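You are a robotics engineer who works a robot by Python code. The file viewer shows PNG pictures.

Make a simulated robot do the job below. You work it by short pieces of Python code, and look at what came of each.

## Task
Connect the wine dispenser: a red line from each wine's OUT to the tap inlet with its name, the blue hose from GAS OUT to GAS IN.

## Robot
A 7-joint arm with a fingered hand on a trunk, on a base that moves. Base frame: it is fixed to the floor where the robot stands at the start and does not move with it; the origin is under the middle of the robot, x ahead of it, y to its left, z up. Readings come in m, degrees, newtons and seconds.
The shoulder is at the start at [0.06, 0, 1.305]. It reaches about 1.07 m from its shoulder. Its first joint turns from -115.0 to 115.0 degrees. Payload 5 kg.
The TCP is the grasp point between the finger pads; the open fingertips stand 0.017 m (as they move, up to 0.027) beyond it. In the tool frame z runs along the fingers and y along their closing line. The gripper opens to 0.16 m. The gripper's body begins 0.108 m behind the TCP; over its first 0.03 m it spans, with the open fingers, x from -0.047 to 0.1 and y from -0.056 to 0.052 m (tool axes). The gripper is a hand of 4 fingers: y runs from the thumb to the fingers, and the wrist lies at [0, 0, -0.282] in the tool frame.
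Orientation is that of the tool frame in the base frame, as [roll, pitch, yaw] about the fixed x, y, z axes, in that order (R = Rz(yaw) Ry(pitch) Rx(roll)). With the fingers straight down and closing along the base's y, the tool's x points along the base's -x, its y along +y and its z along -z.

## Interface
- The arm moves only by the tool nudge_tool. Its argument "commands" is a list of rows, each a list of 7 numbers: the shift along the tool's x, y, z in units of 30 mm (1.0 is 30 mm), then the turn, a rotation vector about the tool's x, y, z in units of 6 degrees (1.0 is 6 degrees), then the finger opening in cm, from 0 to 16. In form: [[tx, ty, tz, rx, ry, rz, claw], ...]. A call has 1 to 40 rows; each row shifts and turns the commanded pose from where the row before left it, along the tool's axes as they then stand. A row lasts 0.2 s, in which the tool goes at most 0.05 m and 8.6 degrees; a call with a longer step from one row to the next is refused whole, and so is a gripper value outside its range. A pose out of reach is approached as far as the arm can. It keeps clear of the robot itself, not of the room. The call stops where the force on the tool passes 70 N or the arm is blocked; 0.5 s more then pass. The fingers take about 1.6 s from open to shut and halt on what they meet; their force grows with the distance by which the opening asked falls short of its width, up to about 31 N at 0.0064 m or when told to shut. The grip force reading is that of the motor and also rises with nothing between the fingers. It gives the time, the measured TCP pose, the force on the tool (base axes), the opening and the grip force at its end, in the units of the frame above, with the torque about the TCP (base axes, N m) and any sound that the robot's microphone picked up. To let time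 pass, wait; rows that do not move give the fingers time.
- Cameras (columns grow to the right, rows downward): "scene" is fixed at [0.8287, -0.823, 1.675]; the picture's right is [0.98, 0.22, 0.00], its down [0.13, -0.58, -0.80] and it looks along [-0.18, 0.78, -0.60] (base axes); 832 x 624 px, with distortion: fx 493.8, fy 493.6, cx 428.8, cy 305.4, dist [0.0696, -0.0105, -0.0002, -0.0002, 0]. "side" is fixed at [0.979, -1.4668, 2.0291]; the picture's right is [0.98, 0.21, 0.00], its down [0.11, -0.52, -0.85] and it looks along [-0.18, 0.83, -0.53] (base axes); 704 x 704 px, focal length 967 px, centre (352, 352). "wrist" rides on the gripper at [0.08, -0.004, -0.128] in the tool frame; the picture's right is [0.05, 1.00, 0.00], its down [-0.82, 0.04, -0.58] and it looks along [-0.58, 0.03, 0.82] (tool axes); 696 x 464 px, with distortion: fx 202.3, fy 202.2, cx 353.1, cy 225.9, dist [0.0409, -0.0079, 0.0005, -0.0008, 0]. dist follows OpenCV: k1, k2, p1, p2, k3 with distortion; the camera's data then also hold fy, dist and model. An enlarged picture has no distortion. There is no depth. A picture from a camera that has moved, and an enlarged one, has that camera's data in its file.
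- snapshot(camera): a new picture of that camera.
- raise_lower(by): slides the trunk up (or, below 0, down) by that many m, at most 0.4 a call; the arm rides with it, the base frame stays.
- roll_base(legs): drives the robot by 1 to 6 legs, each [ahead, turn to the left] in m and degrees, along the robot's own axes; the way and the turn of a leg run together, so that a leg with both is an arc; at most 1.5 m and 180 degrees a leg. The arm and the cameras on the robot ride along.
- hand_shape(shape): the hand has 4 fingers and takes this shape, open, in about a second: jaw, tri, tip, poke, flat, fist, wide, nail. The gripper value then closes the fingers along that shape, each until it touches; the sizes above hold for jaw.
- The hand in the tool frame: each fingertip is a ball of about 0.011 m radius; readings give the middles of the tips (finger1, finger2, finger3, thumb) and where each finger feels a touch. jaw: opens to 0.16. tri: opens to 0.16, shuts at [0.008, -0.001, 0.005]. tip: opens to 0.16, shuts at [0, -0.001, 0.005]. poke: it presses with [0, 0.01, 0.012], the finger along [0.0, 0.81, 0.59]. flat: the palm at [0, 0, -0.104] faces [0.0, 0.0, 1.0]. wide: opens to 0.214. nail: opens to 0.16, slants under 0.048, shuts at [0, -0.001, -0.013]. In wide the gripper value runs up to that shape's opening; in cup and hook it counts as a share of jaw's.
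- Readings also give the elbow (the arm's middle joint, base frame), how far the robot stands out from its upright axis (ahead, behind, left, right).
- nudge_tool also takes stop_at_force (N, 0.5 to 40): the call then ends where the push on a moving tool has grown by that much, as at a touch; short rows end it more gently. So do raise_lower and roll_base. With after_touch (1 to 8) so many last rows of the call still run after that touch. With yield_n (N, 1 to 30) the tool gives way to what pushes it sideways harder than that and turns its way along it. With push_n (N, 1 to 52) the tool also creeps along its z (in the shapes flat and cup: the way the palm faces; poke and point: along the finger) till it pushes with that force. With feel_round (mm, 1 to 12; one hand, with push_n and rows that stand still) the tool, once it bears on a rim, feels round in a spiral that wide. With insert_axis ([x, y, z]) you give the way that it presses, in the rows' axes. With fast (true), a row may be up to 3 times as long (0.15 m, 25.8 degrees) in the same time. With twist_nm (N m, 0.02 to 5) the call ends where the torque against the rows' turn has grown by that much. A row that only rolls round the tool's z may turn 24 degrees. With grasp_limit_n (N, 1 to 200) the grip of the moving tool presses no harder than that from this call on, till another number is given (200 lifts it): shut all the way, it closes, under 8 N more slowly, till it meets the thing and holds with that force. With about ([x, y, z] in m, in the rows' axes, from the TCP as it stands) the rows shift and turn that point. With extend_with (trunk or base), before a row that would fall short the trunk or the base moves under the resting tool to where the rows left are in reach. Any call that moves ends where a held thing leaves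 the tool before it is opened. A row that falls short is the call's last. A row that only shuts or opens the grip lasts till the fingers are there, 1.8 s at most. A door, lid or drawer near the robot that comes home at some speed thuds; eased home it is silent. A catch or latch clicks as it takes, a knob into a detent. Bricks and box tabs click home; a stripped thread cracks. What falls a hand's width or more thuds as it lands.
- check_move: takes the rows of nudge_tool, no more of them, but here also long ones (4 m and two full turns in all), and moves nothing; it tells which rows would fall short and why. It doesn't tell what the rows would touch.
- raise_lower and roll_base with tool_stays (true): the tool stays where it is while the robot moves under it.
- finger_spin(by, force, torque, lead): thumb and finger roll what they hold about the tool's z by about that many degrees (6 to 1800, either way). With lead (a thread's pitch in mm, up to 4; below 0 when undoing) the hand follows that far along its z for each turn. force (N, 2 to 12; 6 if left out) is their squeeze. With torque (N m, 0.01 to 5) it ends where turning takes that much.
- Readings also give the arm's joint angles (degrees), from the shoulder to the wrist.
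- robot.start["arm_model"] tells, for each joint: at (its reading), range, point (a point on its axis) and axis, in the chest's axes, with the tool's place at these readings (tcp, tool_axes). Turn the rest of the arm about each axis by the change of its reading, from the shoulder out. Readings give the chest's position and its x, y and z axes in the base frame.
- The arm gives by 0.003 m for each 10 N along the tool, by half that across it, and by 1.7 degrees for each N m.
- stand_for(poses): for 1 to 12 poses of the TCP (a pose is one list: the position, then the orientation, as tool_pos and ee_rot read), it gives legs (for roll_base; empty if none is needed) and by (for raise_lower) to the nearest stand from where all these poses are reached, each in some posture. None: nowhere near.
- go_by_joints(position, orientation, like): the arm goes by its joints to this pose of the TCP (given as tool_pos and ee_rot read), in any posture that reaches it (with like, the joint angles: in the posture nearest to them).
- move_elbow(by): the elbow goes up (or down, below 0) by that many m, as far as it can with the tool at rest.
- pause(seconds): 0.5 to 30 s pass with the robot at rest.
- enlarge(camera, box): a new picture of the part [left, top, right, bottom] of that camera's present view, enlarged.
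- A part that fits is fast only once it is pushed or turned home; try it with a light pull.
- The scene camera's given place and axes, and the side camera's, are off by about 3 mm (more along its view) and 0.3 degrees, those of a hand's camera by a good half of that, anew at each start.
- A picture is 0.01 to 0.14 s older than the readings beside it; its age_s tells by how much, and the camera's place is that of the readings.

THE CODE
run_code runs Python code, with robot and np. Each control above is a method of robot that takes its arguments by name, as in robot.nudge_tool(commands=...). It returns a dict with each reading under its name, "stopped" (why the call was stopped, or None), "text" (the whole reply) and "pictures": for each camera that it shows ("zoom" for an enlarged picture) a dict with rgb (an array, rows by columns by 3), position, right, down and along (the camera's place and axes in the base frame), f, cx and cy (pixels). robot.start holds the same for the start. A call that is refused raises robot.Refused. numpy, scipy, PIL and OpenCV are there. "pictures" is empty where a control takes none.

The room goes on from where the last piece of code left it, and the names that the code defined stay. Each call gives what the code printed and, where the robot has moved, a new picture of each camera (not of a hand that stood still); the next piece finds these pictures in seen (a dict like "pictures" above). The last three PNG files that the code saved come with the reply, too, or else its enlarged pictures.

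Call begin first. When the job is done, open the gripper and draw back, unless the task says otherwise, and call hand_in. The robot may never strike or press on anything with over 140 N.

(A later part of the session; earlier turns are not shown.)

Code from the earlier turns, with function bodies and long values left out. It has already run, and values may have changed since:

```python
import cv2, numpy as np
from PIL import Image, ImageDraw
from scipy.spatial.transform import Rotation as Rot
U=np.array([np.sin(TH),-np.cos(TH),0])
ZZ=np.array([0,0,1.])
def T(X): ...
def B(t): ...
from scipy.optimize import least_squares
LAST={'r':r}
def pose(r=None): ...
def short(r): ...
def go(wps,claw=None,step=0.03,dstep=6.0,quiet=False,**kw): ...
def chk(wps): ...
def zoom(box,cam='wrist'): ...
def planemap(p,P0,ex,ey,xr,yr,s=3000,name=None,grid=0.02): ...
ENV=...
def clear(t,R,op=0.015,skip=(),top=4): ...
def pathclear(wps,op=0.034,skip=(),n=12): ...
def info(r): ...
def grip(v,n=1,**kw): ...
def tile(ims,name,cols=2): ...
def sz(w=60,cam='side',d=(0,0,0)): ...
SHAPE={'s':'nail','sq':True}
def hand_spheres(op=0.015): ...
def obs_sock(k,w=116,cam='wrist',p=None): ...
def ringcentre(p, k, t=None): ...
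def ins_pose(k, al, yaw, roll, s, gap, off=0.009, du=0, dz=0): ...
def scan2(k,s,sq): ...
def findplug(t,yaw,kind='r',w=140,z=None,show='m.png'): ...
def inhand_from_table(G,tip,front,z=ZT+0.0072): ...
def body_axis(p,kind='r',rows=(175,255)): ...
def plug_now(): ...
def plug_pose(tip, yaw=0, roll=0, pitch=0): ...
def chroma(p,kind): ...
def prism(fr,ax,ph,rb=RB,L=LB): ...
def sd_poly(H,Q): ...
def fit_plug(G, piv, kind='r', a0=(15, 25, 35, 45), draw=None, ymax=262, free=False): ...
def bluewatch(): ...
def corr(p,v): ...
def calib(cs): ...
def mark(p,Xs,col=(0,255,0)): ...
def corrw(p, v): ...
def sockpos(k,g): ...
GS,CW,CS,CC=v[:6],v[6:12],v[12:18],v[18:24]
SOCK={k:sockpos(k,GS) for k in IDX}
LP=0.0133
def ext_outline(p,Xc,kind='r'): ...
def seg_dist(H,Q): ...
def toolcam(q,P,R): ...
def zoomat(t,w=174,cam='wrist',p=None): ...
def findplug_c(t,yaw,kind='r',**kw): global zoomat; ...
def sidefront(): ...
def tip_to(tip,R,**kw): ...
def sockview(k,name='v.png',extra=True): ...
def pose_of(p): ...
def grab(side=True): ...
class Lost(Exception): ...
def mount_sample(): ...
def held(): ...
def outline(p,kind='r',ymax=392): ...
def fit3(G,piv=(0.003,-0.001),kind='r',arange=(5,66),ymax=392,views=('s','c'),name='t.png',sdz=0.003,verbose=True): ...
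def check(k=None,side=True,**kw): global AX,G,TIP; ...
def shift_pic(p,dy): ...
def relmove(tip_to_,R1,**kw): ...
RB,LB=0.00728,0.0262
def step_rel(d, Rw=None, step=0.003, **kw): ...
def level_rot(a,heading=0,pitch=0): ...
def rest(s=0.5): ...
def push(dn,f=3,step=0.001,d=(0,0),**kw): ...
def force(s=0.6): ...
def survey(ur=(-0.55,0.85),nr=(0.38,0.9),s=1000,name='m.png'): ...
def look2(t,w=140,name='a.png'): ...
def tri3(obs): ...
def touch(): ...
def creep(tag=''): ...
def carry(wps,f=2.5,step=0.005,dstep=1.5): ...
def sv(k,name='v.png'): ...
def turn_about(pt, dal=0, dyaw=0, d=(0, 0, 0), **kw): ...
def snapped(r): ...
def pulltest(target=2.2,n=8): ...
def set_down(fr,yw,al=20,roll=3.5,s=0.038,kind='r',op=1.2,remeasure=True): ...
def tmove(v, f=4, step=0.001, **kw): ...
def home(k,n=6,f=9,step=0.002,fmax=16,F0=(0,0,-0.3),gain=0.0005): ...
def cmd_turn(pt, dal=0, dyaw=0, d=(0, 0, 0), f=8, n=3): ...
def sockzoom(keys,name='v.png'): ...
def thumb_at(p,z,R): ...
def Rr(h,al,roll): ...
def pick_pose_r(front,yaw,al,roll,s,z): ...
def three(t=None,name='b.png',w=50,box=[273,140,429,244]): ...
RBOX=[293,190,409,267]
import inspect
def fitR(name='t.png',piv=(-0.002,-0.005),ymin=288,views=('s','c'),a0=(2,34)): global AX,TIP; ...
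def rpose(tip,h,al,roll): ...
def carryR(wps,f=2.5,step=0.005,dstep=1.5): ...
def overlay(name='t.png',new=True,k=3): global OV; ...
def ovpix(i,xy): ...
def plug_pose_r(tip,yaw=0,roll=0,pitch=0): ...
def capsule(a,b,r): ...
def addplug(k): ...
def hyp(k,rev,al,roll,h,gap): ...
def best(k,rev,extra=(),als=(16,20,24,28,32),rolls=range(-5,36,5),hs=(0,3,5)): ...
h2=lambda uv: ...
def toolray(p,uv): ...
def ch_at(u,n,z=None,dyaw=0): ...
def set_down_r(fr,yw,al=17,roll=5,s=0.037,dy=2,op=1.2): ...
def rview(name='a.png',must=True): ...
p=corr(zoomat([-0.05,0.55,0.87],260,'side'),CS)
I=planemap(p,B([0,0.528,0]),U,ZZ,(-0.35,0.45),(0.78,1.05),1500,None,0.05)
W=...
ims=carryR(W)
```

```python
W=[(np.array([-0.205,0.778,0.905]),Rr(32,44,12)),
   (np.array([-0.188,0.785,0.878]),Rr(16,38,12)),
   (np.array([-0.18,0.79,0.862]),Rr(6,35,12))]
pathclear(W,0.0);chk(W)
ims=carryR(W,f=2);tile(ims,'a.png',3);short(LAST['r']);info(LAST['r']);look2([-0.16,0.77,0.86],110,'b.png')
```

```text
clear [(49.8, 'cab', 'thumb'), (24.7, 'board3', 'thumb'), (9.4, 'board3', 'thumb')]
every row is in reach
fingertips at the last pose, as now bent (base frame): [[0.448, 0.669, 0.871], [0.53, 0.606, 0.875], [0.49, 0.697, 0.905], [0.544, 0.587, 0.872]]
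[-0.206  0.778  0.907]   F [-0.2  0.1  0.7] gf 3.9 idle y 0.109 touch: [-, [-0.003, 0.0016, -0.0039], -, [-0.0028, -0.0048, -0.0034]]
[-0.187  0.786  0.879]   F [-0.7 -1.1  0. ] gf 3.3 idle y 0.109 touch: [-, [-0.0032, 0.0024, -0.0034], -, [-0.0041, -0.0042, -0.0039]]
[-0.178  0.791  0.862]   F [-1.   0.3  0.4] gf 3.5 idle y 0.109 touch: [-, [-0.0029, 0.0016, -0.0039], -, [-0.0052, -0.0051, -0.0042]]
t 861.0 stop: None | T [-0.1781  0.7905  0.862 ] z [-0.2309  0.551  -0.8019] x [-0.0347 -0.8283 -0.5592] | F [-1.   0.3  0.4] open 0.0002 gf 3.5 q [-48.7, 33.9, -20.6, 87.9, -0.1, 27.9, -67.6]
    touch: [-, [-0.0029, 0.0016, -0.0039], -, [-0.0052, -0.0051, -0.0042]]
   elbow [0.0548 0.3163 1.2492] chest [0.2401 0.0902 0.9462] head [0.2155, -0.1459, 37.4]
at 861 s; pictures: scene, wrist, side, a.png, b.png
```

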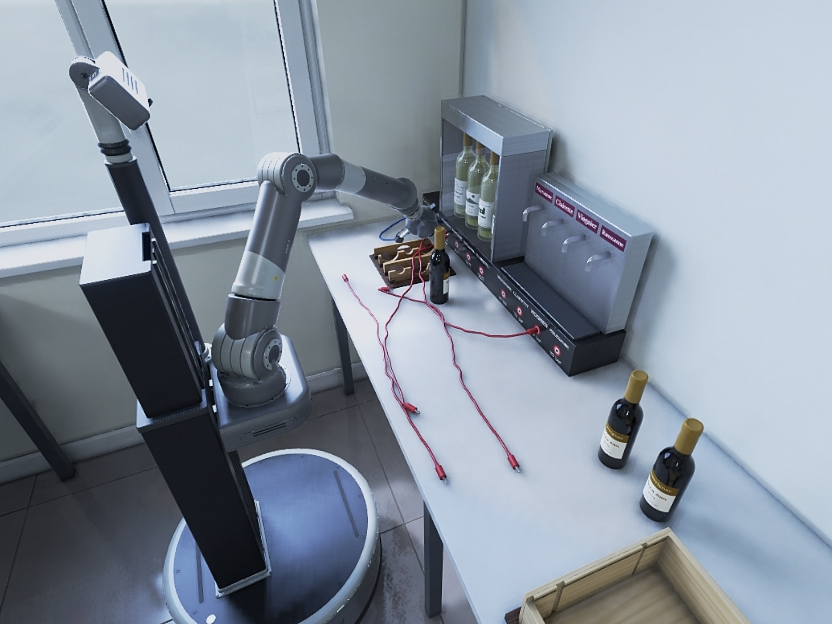

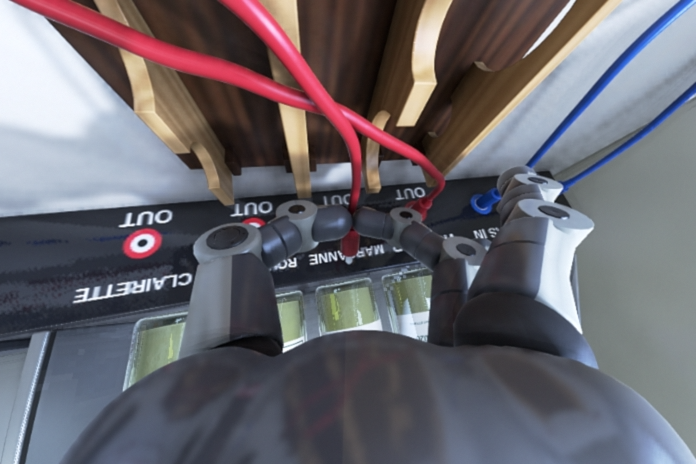

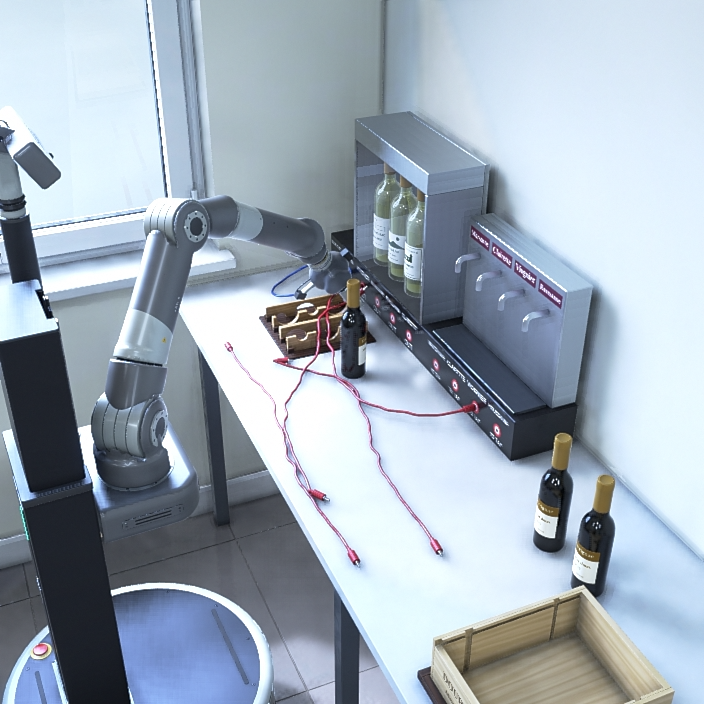

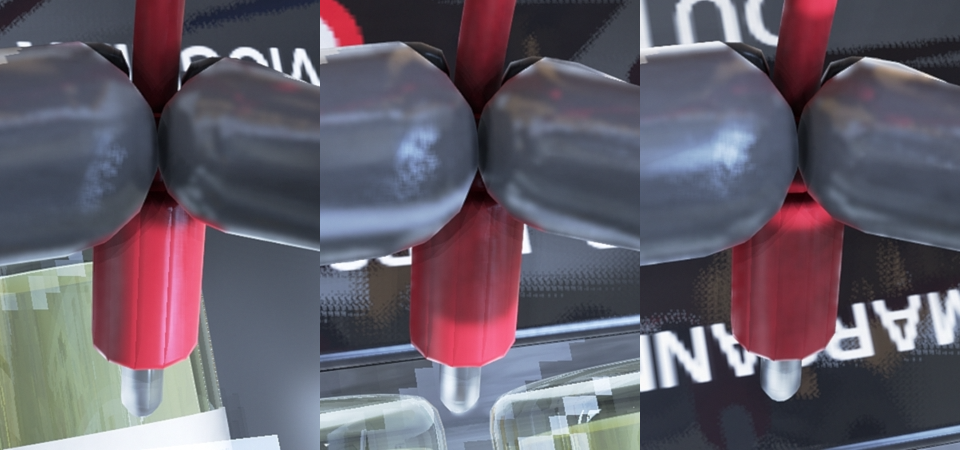

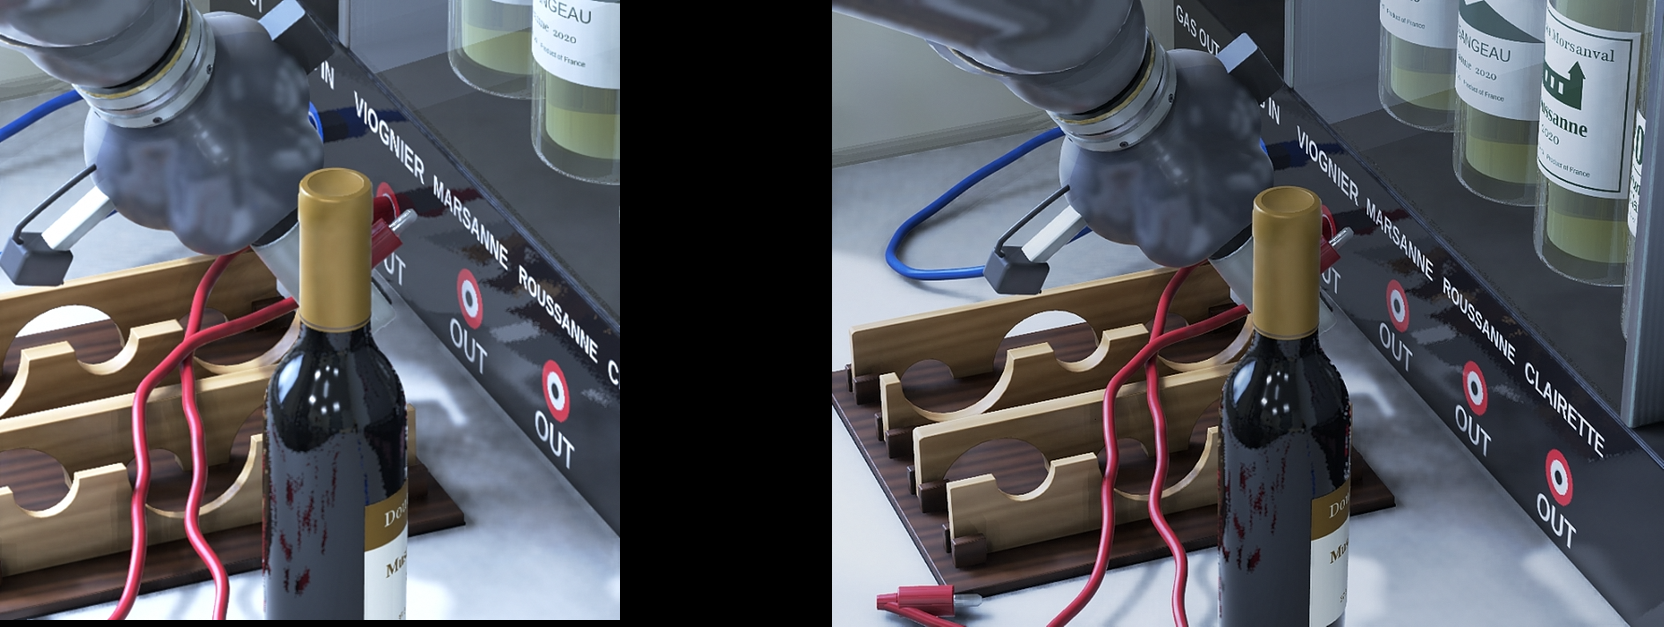

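```python
ims=[]
rest(3);ims.append(rview())
grip(0,3,grasp_limit_n=2);ims.append(rview())
rest(3);ims.append(rview())
rest(4);ims.append(rview())
tile(ims,'a.png',4)
```

```text
F [-0.7  0.2  1.1] gf 3.2 idle y 0.109 touch: [-, [-0.0031, 0.0025, -0.0041], -, [-0.0049, -0.005, -0.0036]]
t 865.0 stop: None | T [-0.1785  0.7903  0.8622] z [-0.2309  0.551  -0.8019] x [-0.0347 -0.8283 -0.5592] | F [0.5 0.2 0.1] open 0.0002 gf 2.4 q [-48.7, 33.9, -20.6, 87.9, -0.1, 27.9, -67.6]
    mean force: [0.33, 0.42, 0.22] | touch: [-, [-0.0035, 0.0017, -0.0038], -, [-0.0052, -0.0053, -0.0042]]
   F [0.5 0.2 0.1] gf 2.4 idle y 0.110 touch: [-, [-0.0035, 0.0017, -0.0038], -, [-0.0052, -0.0053, -0.0042]]
   F [-0.2  1.   0.3] gf 2.4 idle y 0.115 touch: [-, [-0.0031, 0.001, -0.004], -, [-0.0056, -0.0055, -0.0028]]
   F [-1.   0.6 -0.2] gf 2.3 idle y 0.115 touch: [-, [-0.003, 0.0019, -0.004], -, [-0.0055, -0.0056, -0.0029]]
at 872 s; pictures: scene, wrist, side, a.png
```

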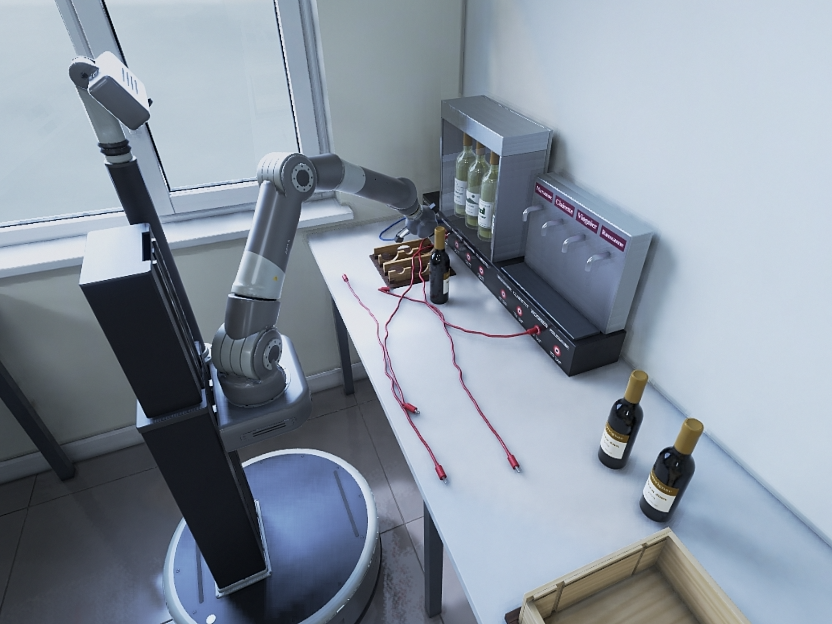

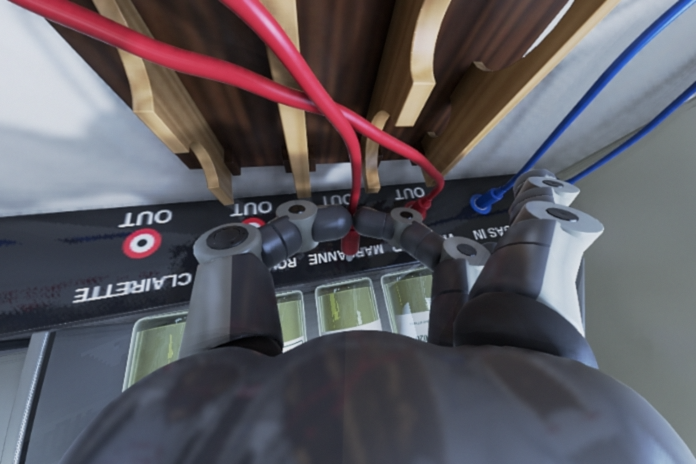

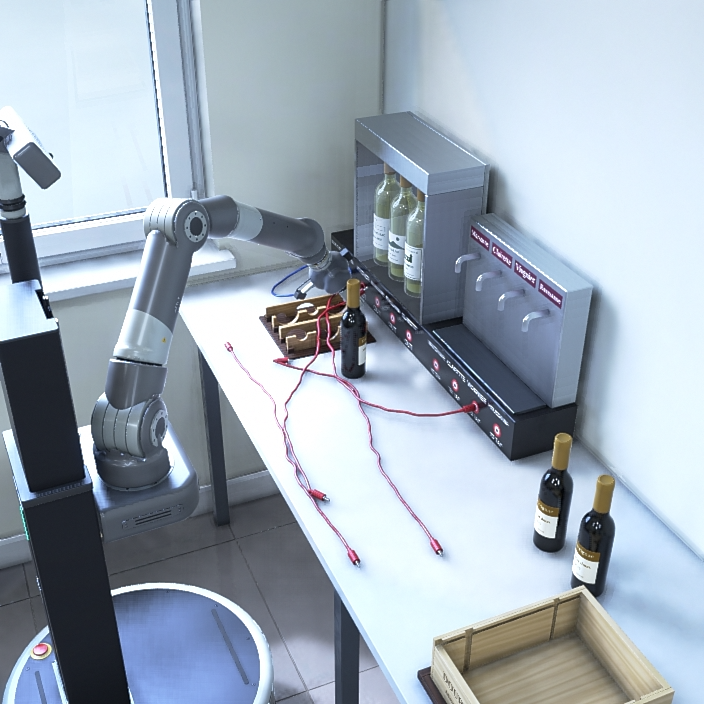

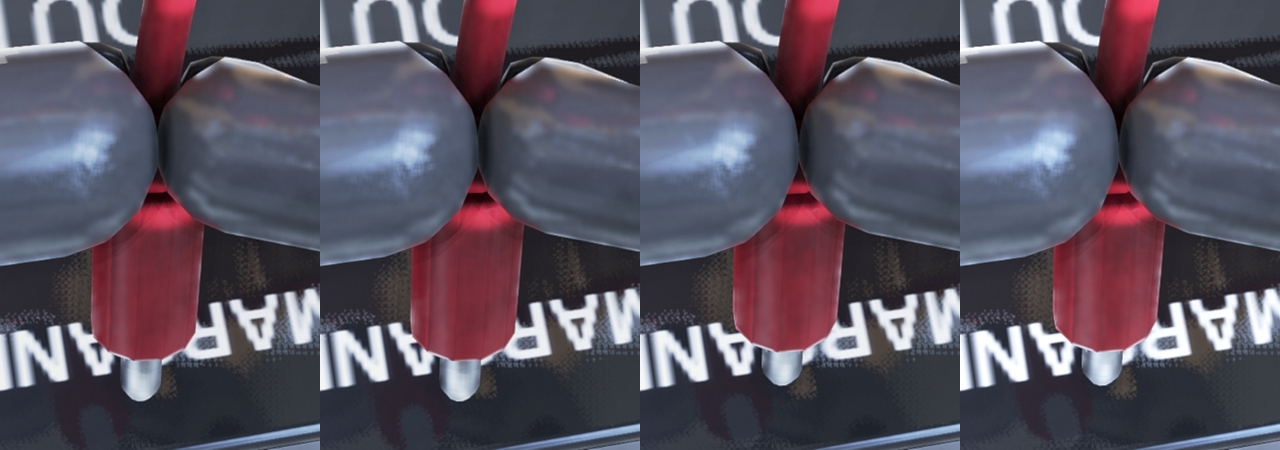

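```python
W=[(np.array([-0.178,0.795,0.862]),Rr(6,41,14)),(np.array([-0.178,0.798,0.862]),Rr(6,47,14))]
pathclear(W,0.0);chk(W)
ims=carryR(W,f=2);rest(2);ims.append(rview());tile(ims,'a.png',3);short(LAST['r'])
```

```text
clear [(7.1, 'board3', 'thumb'), (5.7, 'board3', 'thumb')]
every row is in reach
fingertips at the last pose, as now bent (base frame): [[0.448, 0.679, 0.873], [0.534, 0.609, 0.871], [0.486, 0.697, 0.916], [0.548, 0.59, 0.867]]
[-0.179  0.795  0.861]   F [ 0.1 -0.8 -0.2] gf 1.6 idle y 0.115 touch: [-, [-0.0037, 0.0034, -0.0034], -, [-0.0066, -0.0047, -0.0021]]
[-0.179  0.797  0.862]   F [-0.7  0.4  0. ] gf 2.1 idle y 0.115 touch: [-, [-0.0041, 0.0031, -0.0026], -, [-0.006, -0.0045, -0.0029]]
   F [0.5 0.7 1. ] gf 2.1 idle y 0.115 touch: [-, [-0.004, 0.0036, -0.003], -, [-0.0061, -0.0055, -0.0032]]
t 877.0 stop: None | T [-0.1788  0.7973  0.862 ] z [-0.2404  0.713  -0.6586] x [-0.1024 -0.6934 -0.7133] | F [0.5 0.7 1. ] open 0.0002 gf 2.1 q [-60.6, 34.9, -32.9, 97.0, 2.3, 7.3, -53.5]
    mean force: [-0.15, 0.12, 0.08] | touch: [-, [-0.004, 0.0036, -0.003], -, [-0.0061, -0.0055, -0.0032]]
at 877 s; pictures: scene, wrist, side, a.png
```

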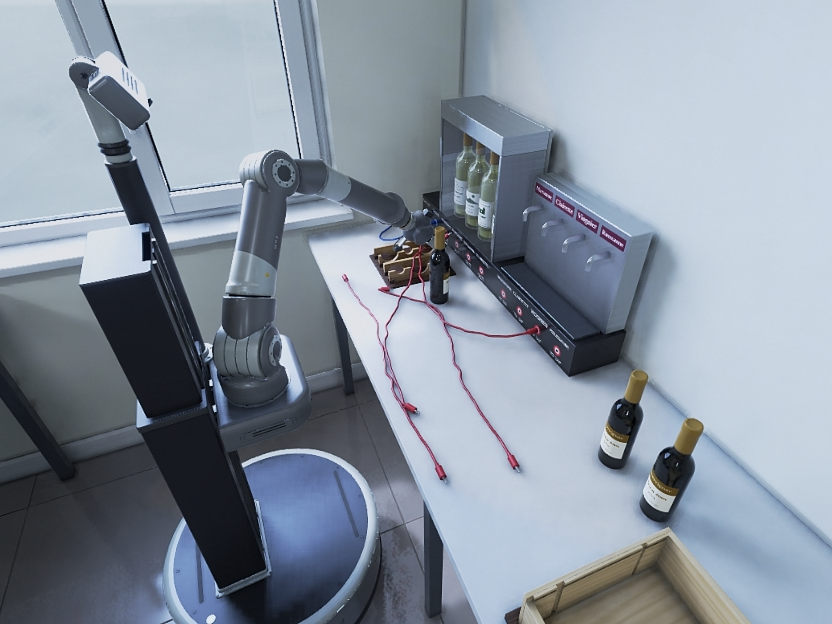

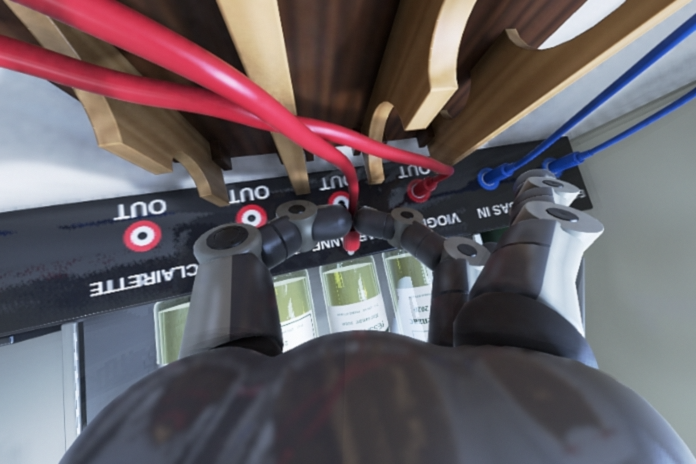

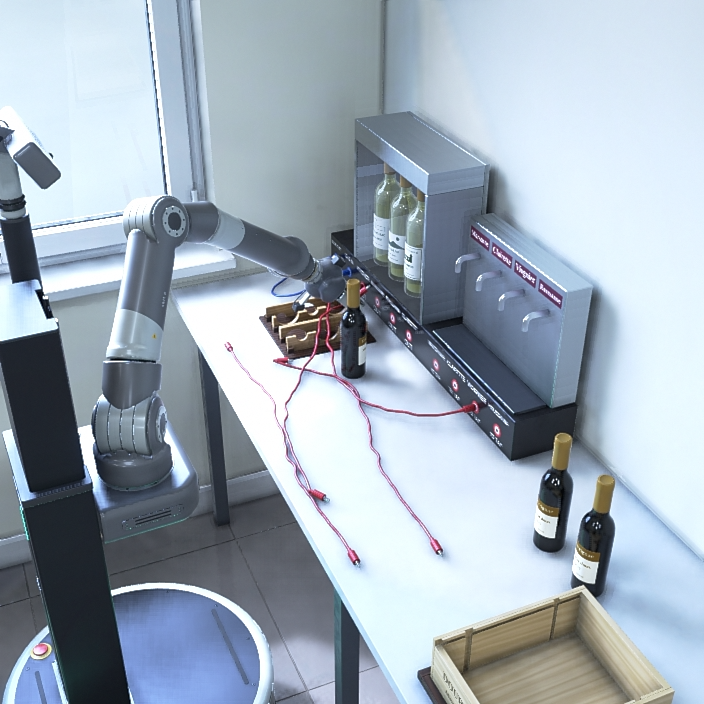

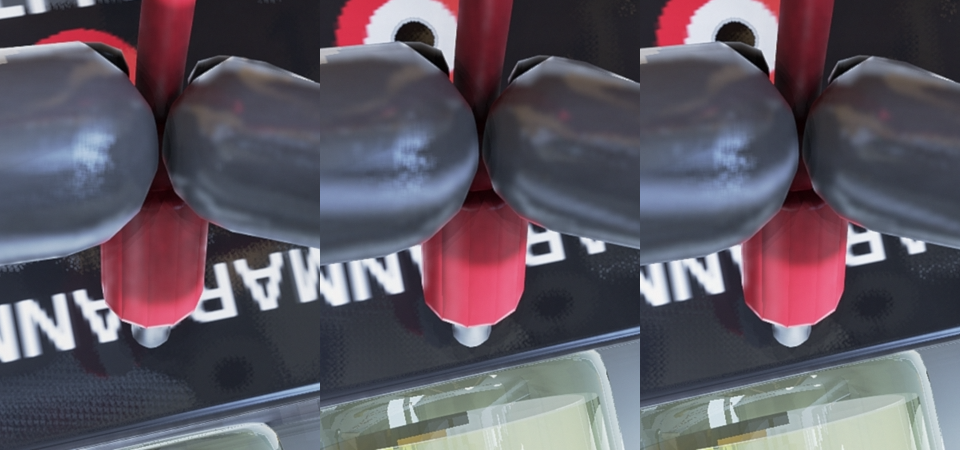

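```python
grip(0,2,grasp_limit_n=3)
SHAPE['sq']=False
W=[(np.array([-0.178,0.797,0.86]),Rr(4,30,12)),(np.array([-0.178,0.797,0.856]),Rr(3,16,10))]
pathclear(W,0.0);chk(W)
ims=carryR(W,f=2);rest(1);ims.append(rview());tile(ims,'a.png',3);short(LAST['r'])
al=np.radians(14);AX=np.array([-np.cos(al),-0.02,np.sin(al)]);AX/=np.linalg.norm(AX)
TIP=np.array([-0.002,-0.0003,-0.001])+AX*0.047
overlay();print(plug_now())
```

```text
t 877.9 stop: None | T [-0.1788  0.7973  0.862 ] z [-0.2404  0.713  -0.6586] x [-0.1024 -0.6934 -0.7133] | F [-0.7  0.4  0.4] open 0.0002 gf 3.0 q [-60.6, 34.9, -32.9, 97.0, 2.3, 7.3, -53.5]
    mean force: [-0.01, 0.32, 0.34] | touch: [-, [-0.004, 0.0022, -0.0025], -, [-0.0055, -0.0055, -0.0031]]
clear [(5.6, 'board3', 'thumb'), (7.8, 'board3', 'thumb')]
every row is in reach
fingertips at the last pose, as now bent (base frame): [[0.454, 0.676, 0.872], [0.539, 0.611, 0.869], [0.501, 0.709, 0.889], [0.553, 0.592, 0.867]]
[-0.178  0.797  0.86 ]   F [-0.4  0.5 -0.4] gf 2.3 idle y 0.115 touch: [-, [-0.004, 0.0032, -0.0034], -, [-0.0062, -0.0051, -0.0031]]
[-0.178  0.797  0.855]   F [-0.8 -0.4 -0.2] gf 3.1 idle y 0.115 touch: [-, [-0.0039, 0.0032, -0.0033], -, [-0.0063, -0.005, -0.0029]]
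   F [ 0.7  0.1 -0.2] gf 2.7 idle y 0.115 touch: [-, [-0.0037, 0.0031, -0.0034], -, [-0.0058, -0.0055, -0.0029]]
t 884.2 stop: None | T [-0.1778  0.7975  0.8543] z [-0.1844  0.2624 -0.9472] x [ 0.0017 -0.9636 -0.2672] | F [ 0.7  0.1 -0.2] open 0.0002 gf 2.7 q [-38.1, 43.7, -13.9, 64.5, -4.1, 63.7, -83.2]
    mean force: [-0.05, 0.22, 0.05] | touch: [-, [-0.0037, 0.0031, -0.0034], -, [-0.0058, -0.0055, -0.0029]]
(array([-0.1785,  0.8462,  0.857 ]), array([-0.0266,  0.9993,  0.0266]))
at 884 s; pictures: scene, wrist, side, a.png, t.png
```

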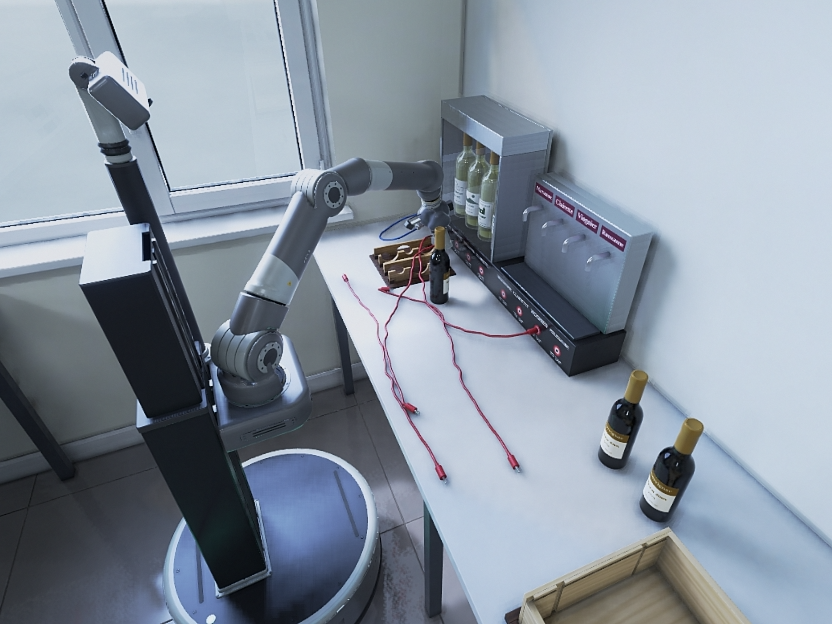

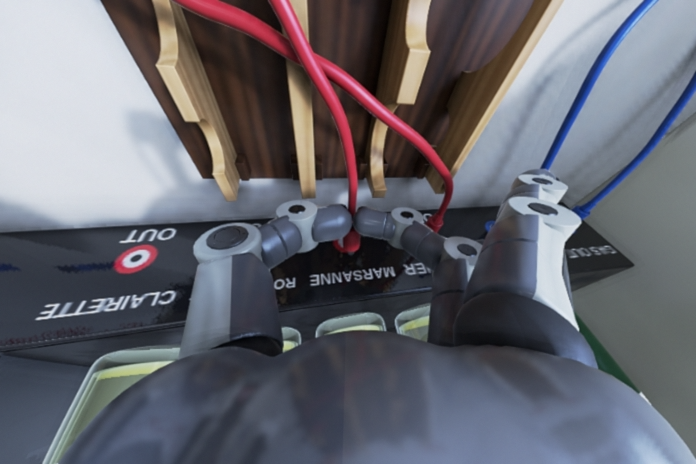

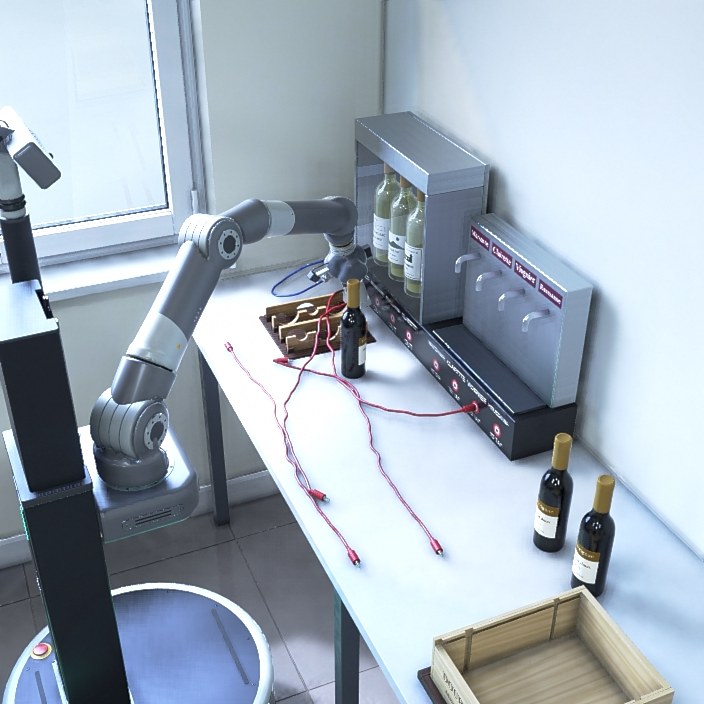

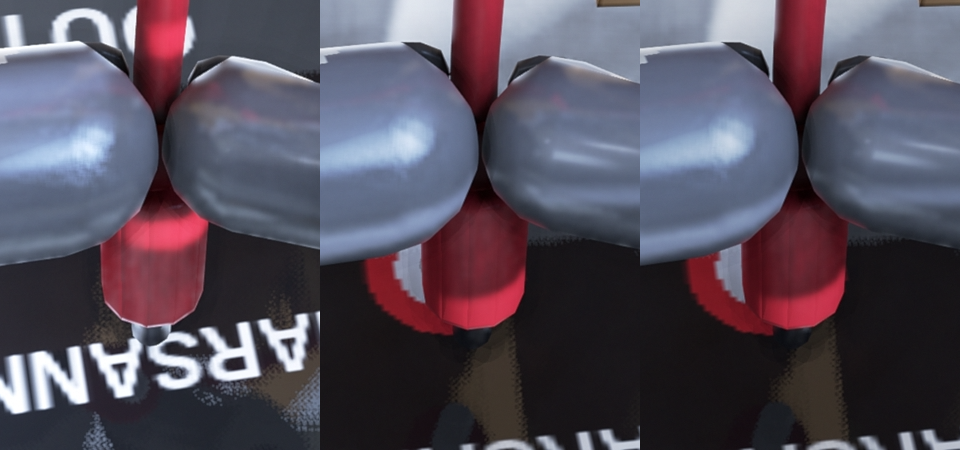

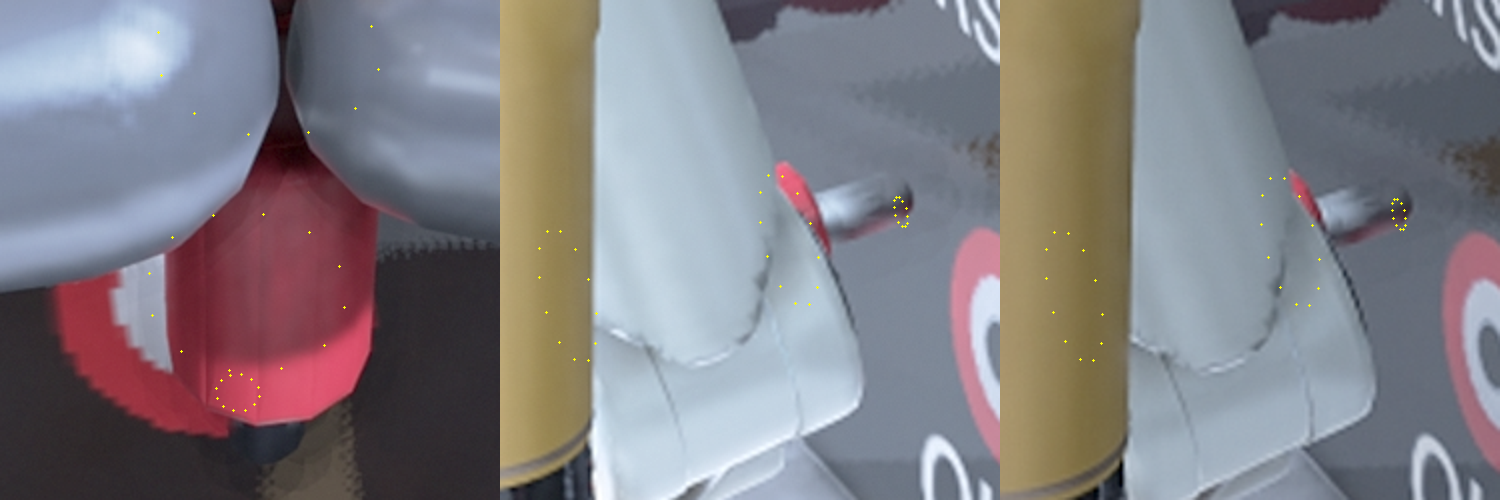

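```python
tp,res=tri3([ovpix(0,(264,441)),ovpix(1,(908,194)),ovpix(2,(1407,203))]);print(tp,res)
raw=zoom(RBOX);Pw,Rw=pose_of(raw);P,R=pose();print(T(Pw),T(P),np.degrees(Rot.from_matrix(R.T@Rw).as_rotvec()))
print(R.T@(B(tp)-P),Rw.T@(B(tp)-Pw))
for i in range(3):
    raw=zoom(RBOX);print(T(pose_of(raw)[0]))
Image.fromarray((255*(raw['rgb']/255.)**0.6).astype(np.uint8)).crop((230,150,480,430)).resize((1000,1120),Image.BICUBIC).save('a.png')
```

```text
[-0.1801  0.8483  0.8595] [array([-1.7, -4.2]), array([ 2.5, -6.3]), array([ 1.5, -7.2])]
[-0.1785  0.7984  0.8556] [-0.1778  0.7975  0.8543] [ 0.0153 -0.0907  0.0819]
[-0.0503  0.0006  0.0089] [-0.0491 -0.0002  0.0098]
[-0.1785  0.7984  0.8556]
[-0.1785  0.7984  0.8556]
[-0.1785  0.7984  0.8556]
at 884 s; pictures: a.png
```

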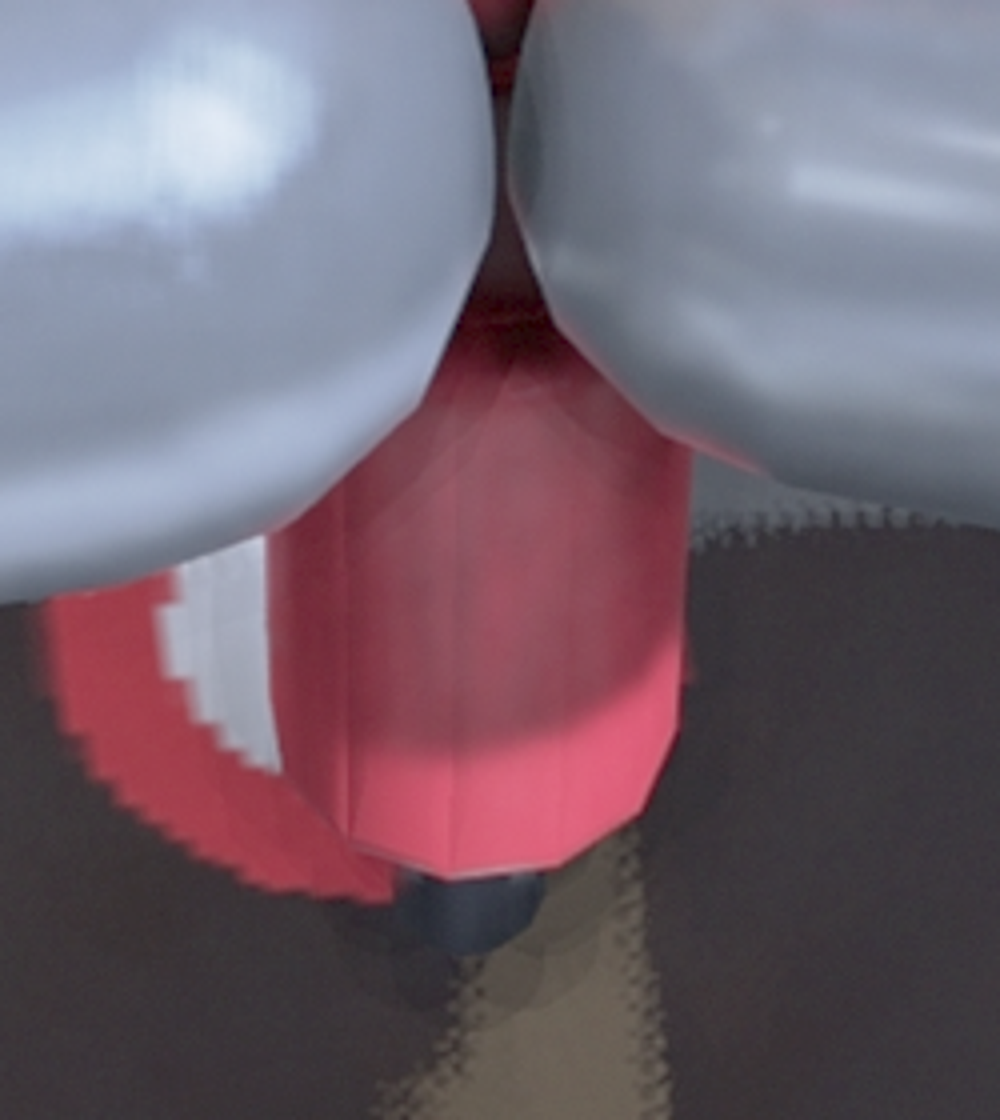

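```python
def fitpts(raw,front,rear,tipb,sil,cv=lambda xy:(np.array(xy)+0.5)/4-0.5+[230,150],a0=14):
    Pw,Rw=pose_of(raw);pw=toolcam(corrw(raw,CW),Pw,Rw)
    front=np.array([cv(x) for x in front]);rear=cv(rear);tipb=cv(tipb);sil=np.array([cv(x) for x in sil])
    def model(v):
        al,yw=v[:2];ax=np.array([-np.cos(al)*np.cos(yw),np.sin(yw),np.sin(al)*np.cos(yw)]);return v[2:5],ax,v[5]
    def f(v):
        fr,ax,ph=model(v);a,b=prism(fr,ax,ph,RB,LB);ua,ub=pw(a),pw(b)
        out=[]
        for x in front: i=np.argmin(np.linalg.norm(ua-x,axis=1));out+=list(ua[i]-x)
        out.append(ub[:,1].max()-0.5-rear[1])
        ut=pw(prism(fr+ax*LP,ax,0,0.0017,0)[0]);out+=[ut[:,1].max()-tipb[1],ut[:,0].mean()-tipb[0]]
        uv=np.vstack([ua,ub]);H=uv[cv2.convexHull(uv.astype(np.float32),returnPoints=False)[:,0]]
        out+=list(sd_poly(H,sil))
        return np.array(out)
    s=min([least_squares(f,[np.radians(a0),0,-0.036,0,0.007,ph],x_scale=[.1,.1,.001,.001,.001,.1]) for ph in (0,0.13,0.26,0.39)],key=lambda s:s.cost)
    fr,ax,ph=model(s.x);print('alpha %.1f yaw %.1f'%tuple(np.degrees(s.x[:2])),'tip',fr+ax*LP,'res',s.fun.round(1));return fr+ax*LP,ax
tipw,axw=fitpts(raw,[(350,842),(454,878),(560,866),(643,810),(680,727)],(515,320),(468,955),[(268,545),(268,640),(693,455),(684,650)])
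```

```text
alpha 9.7 yaw 1.8 tip [-0.0444  0.0001  0.0024] res [-0.7 -1.3 -1.1 -2.1 -0.2 -2.1  0.3 -1.5  0.3 -0.4  2.5  4.7  0.6 -0.9 -0.2 -1.4 -0.5]
at 884 s; pictures: none, as the robot has not moved
```

```python
al=np.radians(11.5);AX=np.array([-np.cos(al),0.015,np.sin(al)]);AX/=np.linalg.norm(AX);TIP=np.array([-0.0497,0.0002,0.0094])
src=inspect.getsource(hand_spheres)
src=src.replace("""        if SHAPE['sq']: chain""","""        if SHAPE['sq']==0.5: chain([(x,0.113,-0.0065),(x,0.095,-0.0215),(x,0.072,-0.055),(x,0.036,-0.104)],[.011,.013,.014,.014],n_)
        elif SHAPE['sq']: chain""").replace("[.011,.015,.016,.017],'thumb')\n        chain([(0,0.025+d","[.011,.0135,.015,.017],'thumb')\n        chain([(0,0.025+d").replace("(0,0.036,-0.104)],[.011,.013,.014,.014],'f2')\n    for","(0,0.036,-0.104)],[.011,.012,.014,.014],'f2')\n    for")
exec(src)
SHAPE['sq']=0.5
ENV['cabV']=lambda P:np.minimum(capsule([-0.2687,0.825,0.837],[-0.265,0.785,0.846],0.0035)(P),capsule([-0.265,0.785,0.846],[-0.2,0.735,0.849],0.0035)(P))
print(LAST['r']['fingertips'])
for pitch in (0,-4):
 for roll in (3,7,11):
  for h in (0,3):
    print(pitch,roll,h,clear(*plug_pose_r(SOCK['MO']+[0,-0.001,0],h,roll,pitch),0.0))
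```

```text
[[0.0306, 0.1152, -0.0067], [0.0001, 0.009, -0.0114], [-0.0304, 0.1098, -0.0037], [0.0005, -0.0136, -0.0136]]
0 3 0 [(0.6, 'board3', 'thumb'), (0.8, 'cabV', 'f1'), (1.9, 'board2', 'f2'), (7.8, 'cab', 'box')]
0 3 3 [(1.5, 'board2', 'f2'), (1.5, 'cabV', 'f1'), (2.5, 'board3', 'thumb'), (6.2, 'board1', 'f1')]
0 7 0 [(-0.7, 'board3', 'thumb'), (2.3, 'board2', 'f2'), (4.8, 'cabV', 'f1'), (7.8, 'cab', 'box')]
0 7 3 [(1.5, 'board3', 'thumb'), (2.2, 'board2', 'f2'), (5.3, 'cabV', 'f1'), (6.9, 'cab', 'box')]
0 11 0 [(-1.5, 'board3', 'thumb'), (2.9, 'board2', 'f2'), (7.8, 'cab', 'box'), (9.2, 'cabV', 'f1')]
0 11 3 [(0.9, 'board3', 'thumb'), (3.0, 'board2', 'f2'), (6.4, 'cab', 'box'), (9.7, 'cabV', 'f1')]
-4 3 0 [(-1.7, 'cab', 'box'), (4.0, 'board3', 'thumb'), (4.1, 'cabV', 'f1'), (4.6, 'board2', 'f2')]
-4 3 3 [(-2.1, 'cab', 'box'), (4.2, 'board2', 'f2'), (4.6, 'cabV', 'f1'), (5.5, 'board3', 'thumb')]
-4 7 0 [(-1.7, 'cab', 'box'), (2.1, 'board3', 'thumb'), (5.3, 'board2', 'f2'), (7.5, 'panel', 'f3')]
-4 7 3 [(-2.5, 'cab', 'box'), (4.1, 'board3', 'thumb'), (5.1, 'board2', 'f2'), (8.7, 'cabV', 'f1')]
-4 11 0 [(-1.6, 'cab', 'box'), (0.6, 'board3', 'thumb'), (5.9, 'board2', 'f2'), (7.0, 'panel', 'f3')]
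-4 11 3 [(-2.9, 'cab', 'box'), (2.9, 'board3', 'thumb'), (6.0, 'board2', 'f2'), (12.1, 'panel', 'f3')]
at 884 s; pictures: none, as the robot has not moved
```

```python
w=plug_pose_r(SOCK['MO']+[0,-0.003,0.012],2,6,-0.5)
go([w],step=0.002,dstep=1,stop_at_force=2,quiet=True);force()
w=plug_pose_r(SOCK['MO']+[0,-0.003,0.002],2,6,-0.5)
go([w],step=0.001,dstep=1,stop_at_force=1.8,quiet=True);force()
print(plug_now());overlay();sv('MO')
```

```text
at [-0.1773  0.8028  0.8502] mean F [-0.3  0.2  0.1] torque [-0.04  0.    0.01] gf 3.0 ['touch: [-, [-0.0045, 0.0026, -0.0031], -, [-0.0054, -0.0053, -0.0028]]']
   at [-0.177   0.8072  0.8399] mean F [-0.  -0.   0.1] torque [ 0.01 -0.02  0.04] gf 2.9 ['touch: [-, [-0.0047, 0.0026, -0.0029], -, [-0.0054, -0.0048, -0.0031]]']
(array([-0.1783,  0.8577,  0.8401]), array([-0.0375,  0.9993, -0.0079]))
at 890 s; pictures: scene, wrist, side, t.png, v.png
```

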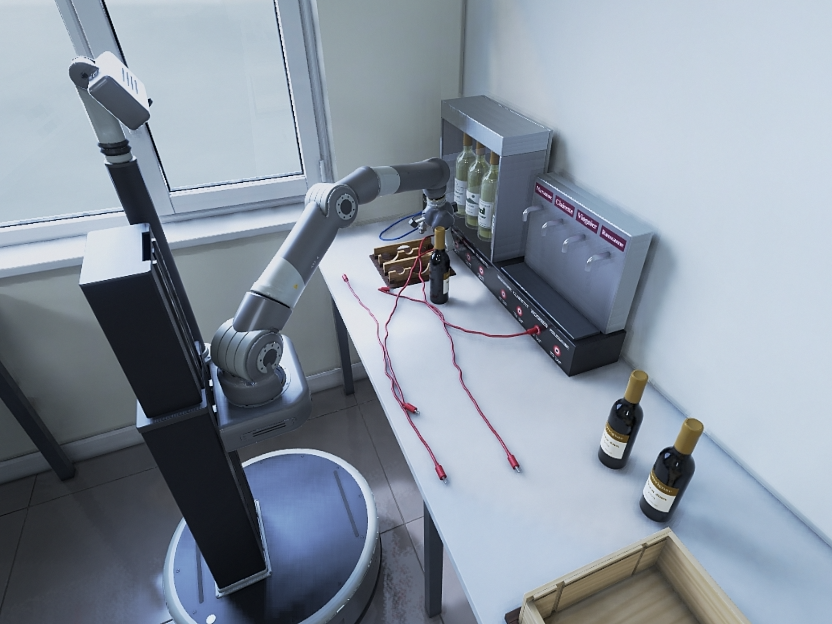

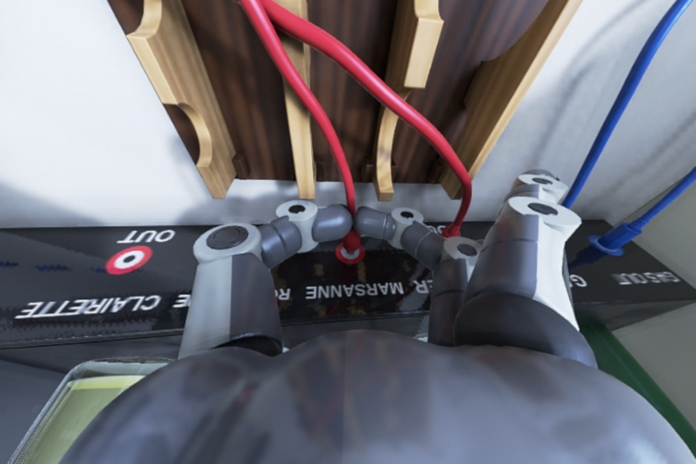

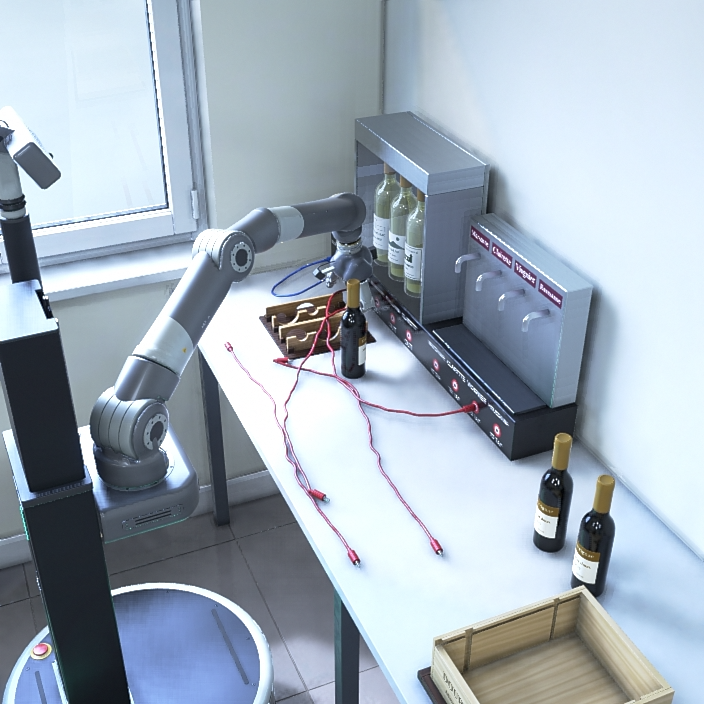

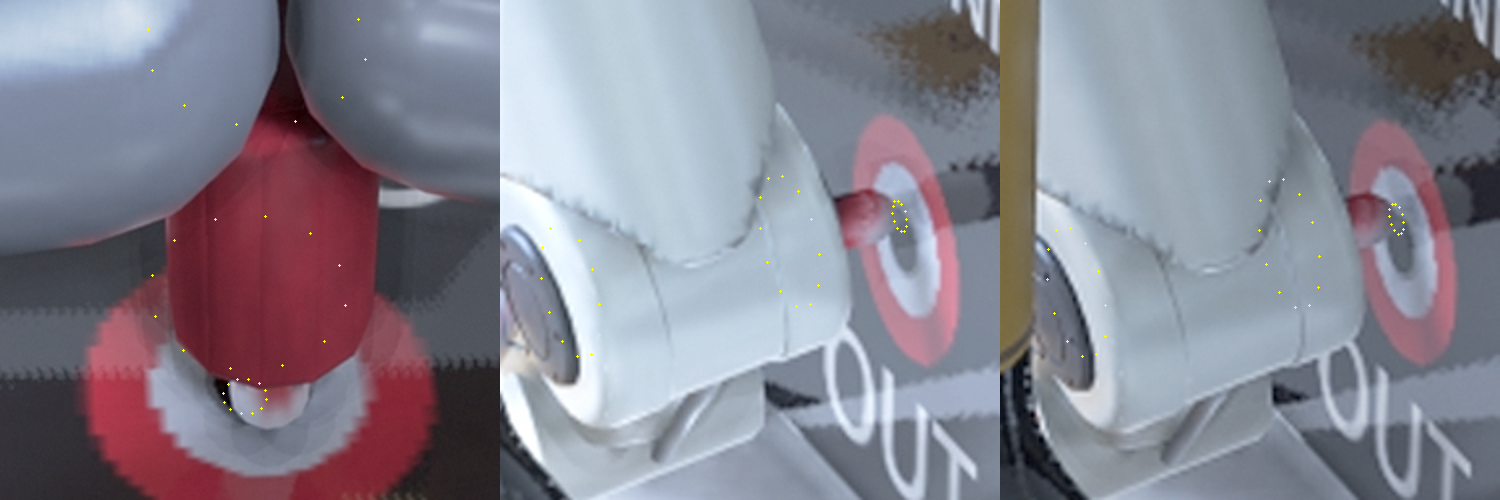

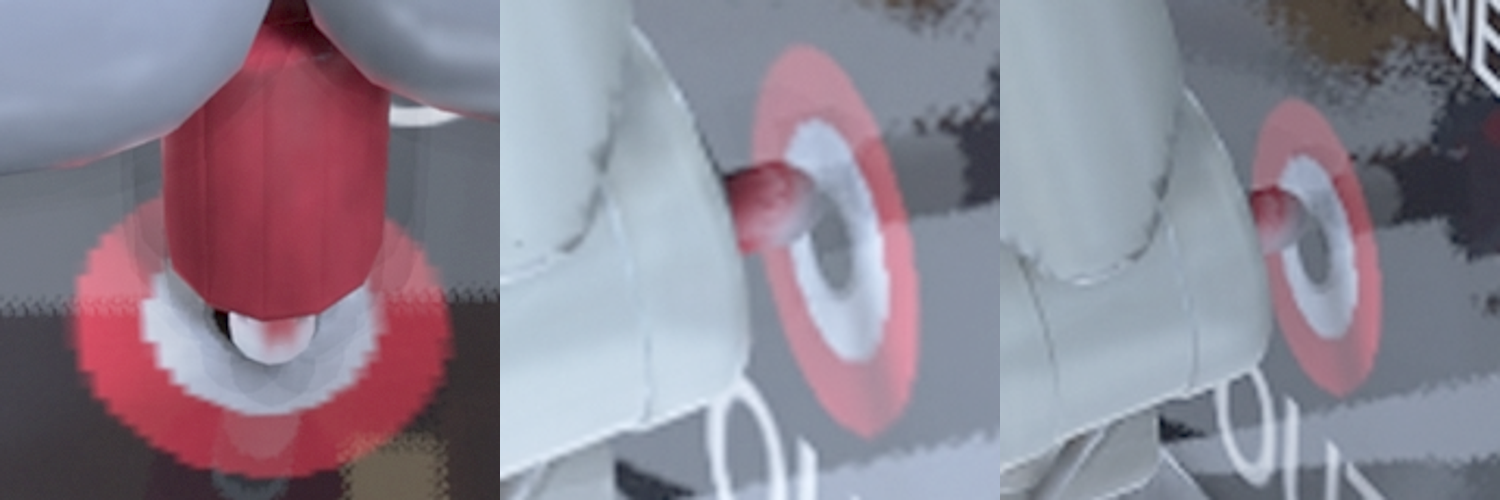

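```python
def offs(tipxy,holexy):
    tp,res=tri3([ovpix(i,x) for i,x in enumerate(tipxy) if x]);hp,res2=tri3([ovpix(i,x) for i,x in enumerate(holexy) if x])
    print('tip',tp,'hole',hp,'d mm',((hp-tp)*1e3).round(1),np.round(np.array(res)-np.array(res2),1).tolist());return hp-tp
d=offs([(269,404),(889,211),(1388,215)],[(261,394),(906,239),(1405,243)])
tmove([d[0],0.0005,d[2]],1.8,step=0.0007);force();sv('MO')
```

```text
tip [-0.1801  0.8577  0.8406] hole [-0.1798  0.86    0.8376] d mm [ 0.3  2.3 -3.1] [[0.5, 1.8], [-1.6, 3.1], [-0.9, 2.5]]
   at [-0.1781  0.8057  0.8381] mean F [-0.   0.  -0.2] torque [-0.02  0.02  0.02] gf 3.2 ['touch: [-, [-0.0056, 0.0028, -0.0024], -, [-0.0049, -0.0045, -0.003]]']
at 892 s; pictures: scene, wrist, side, v.png
```

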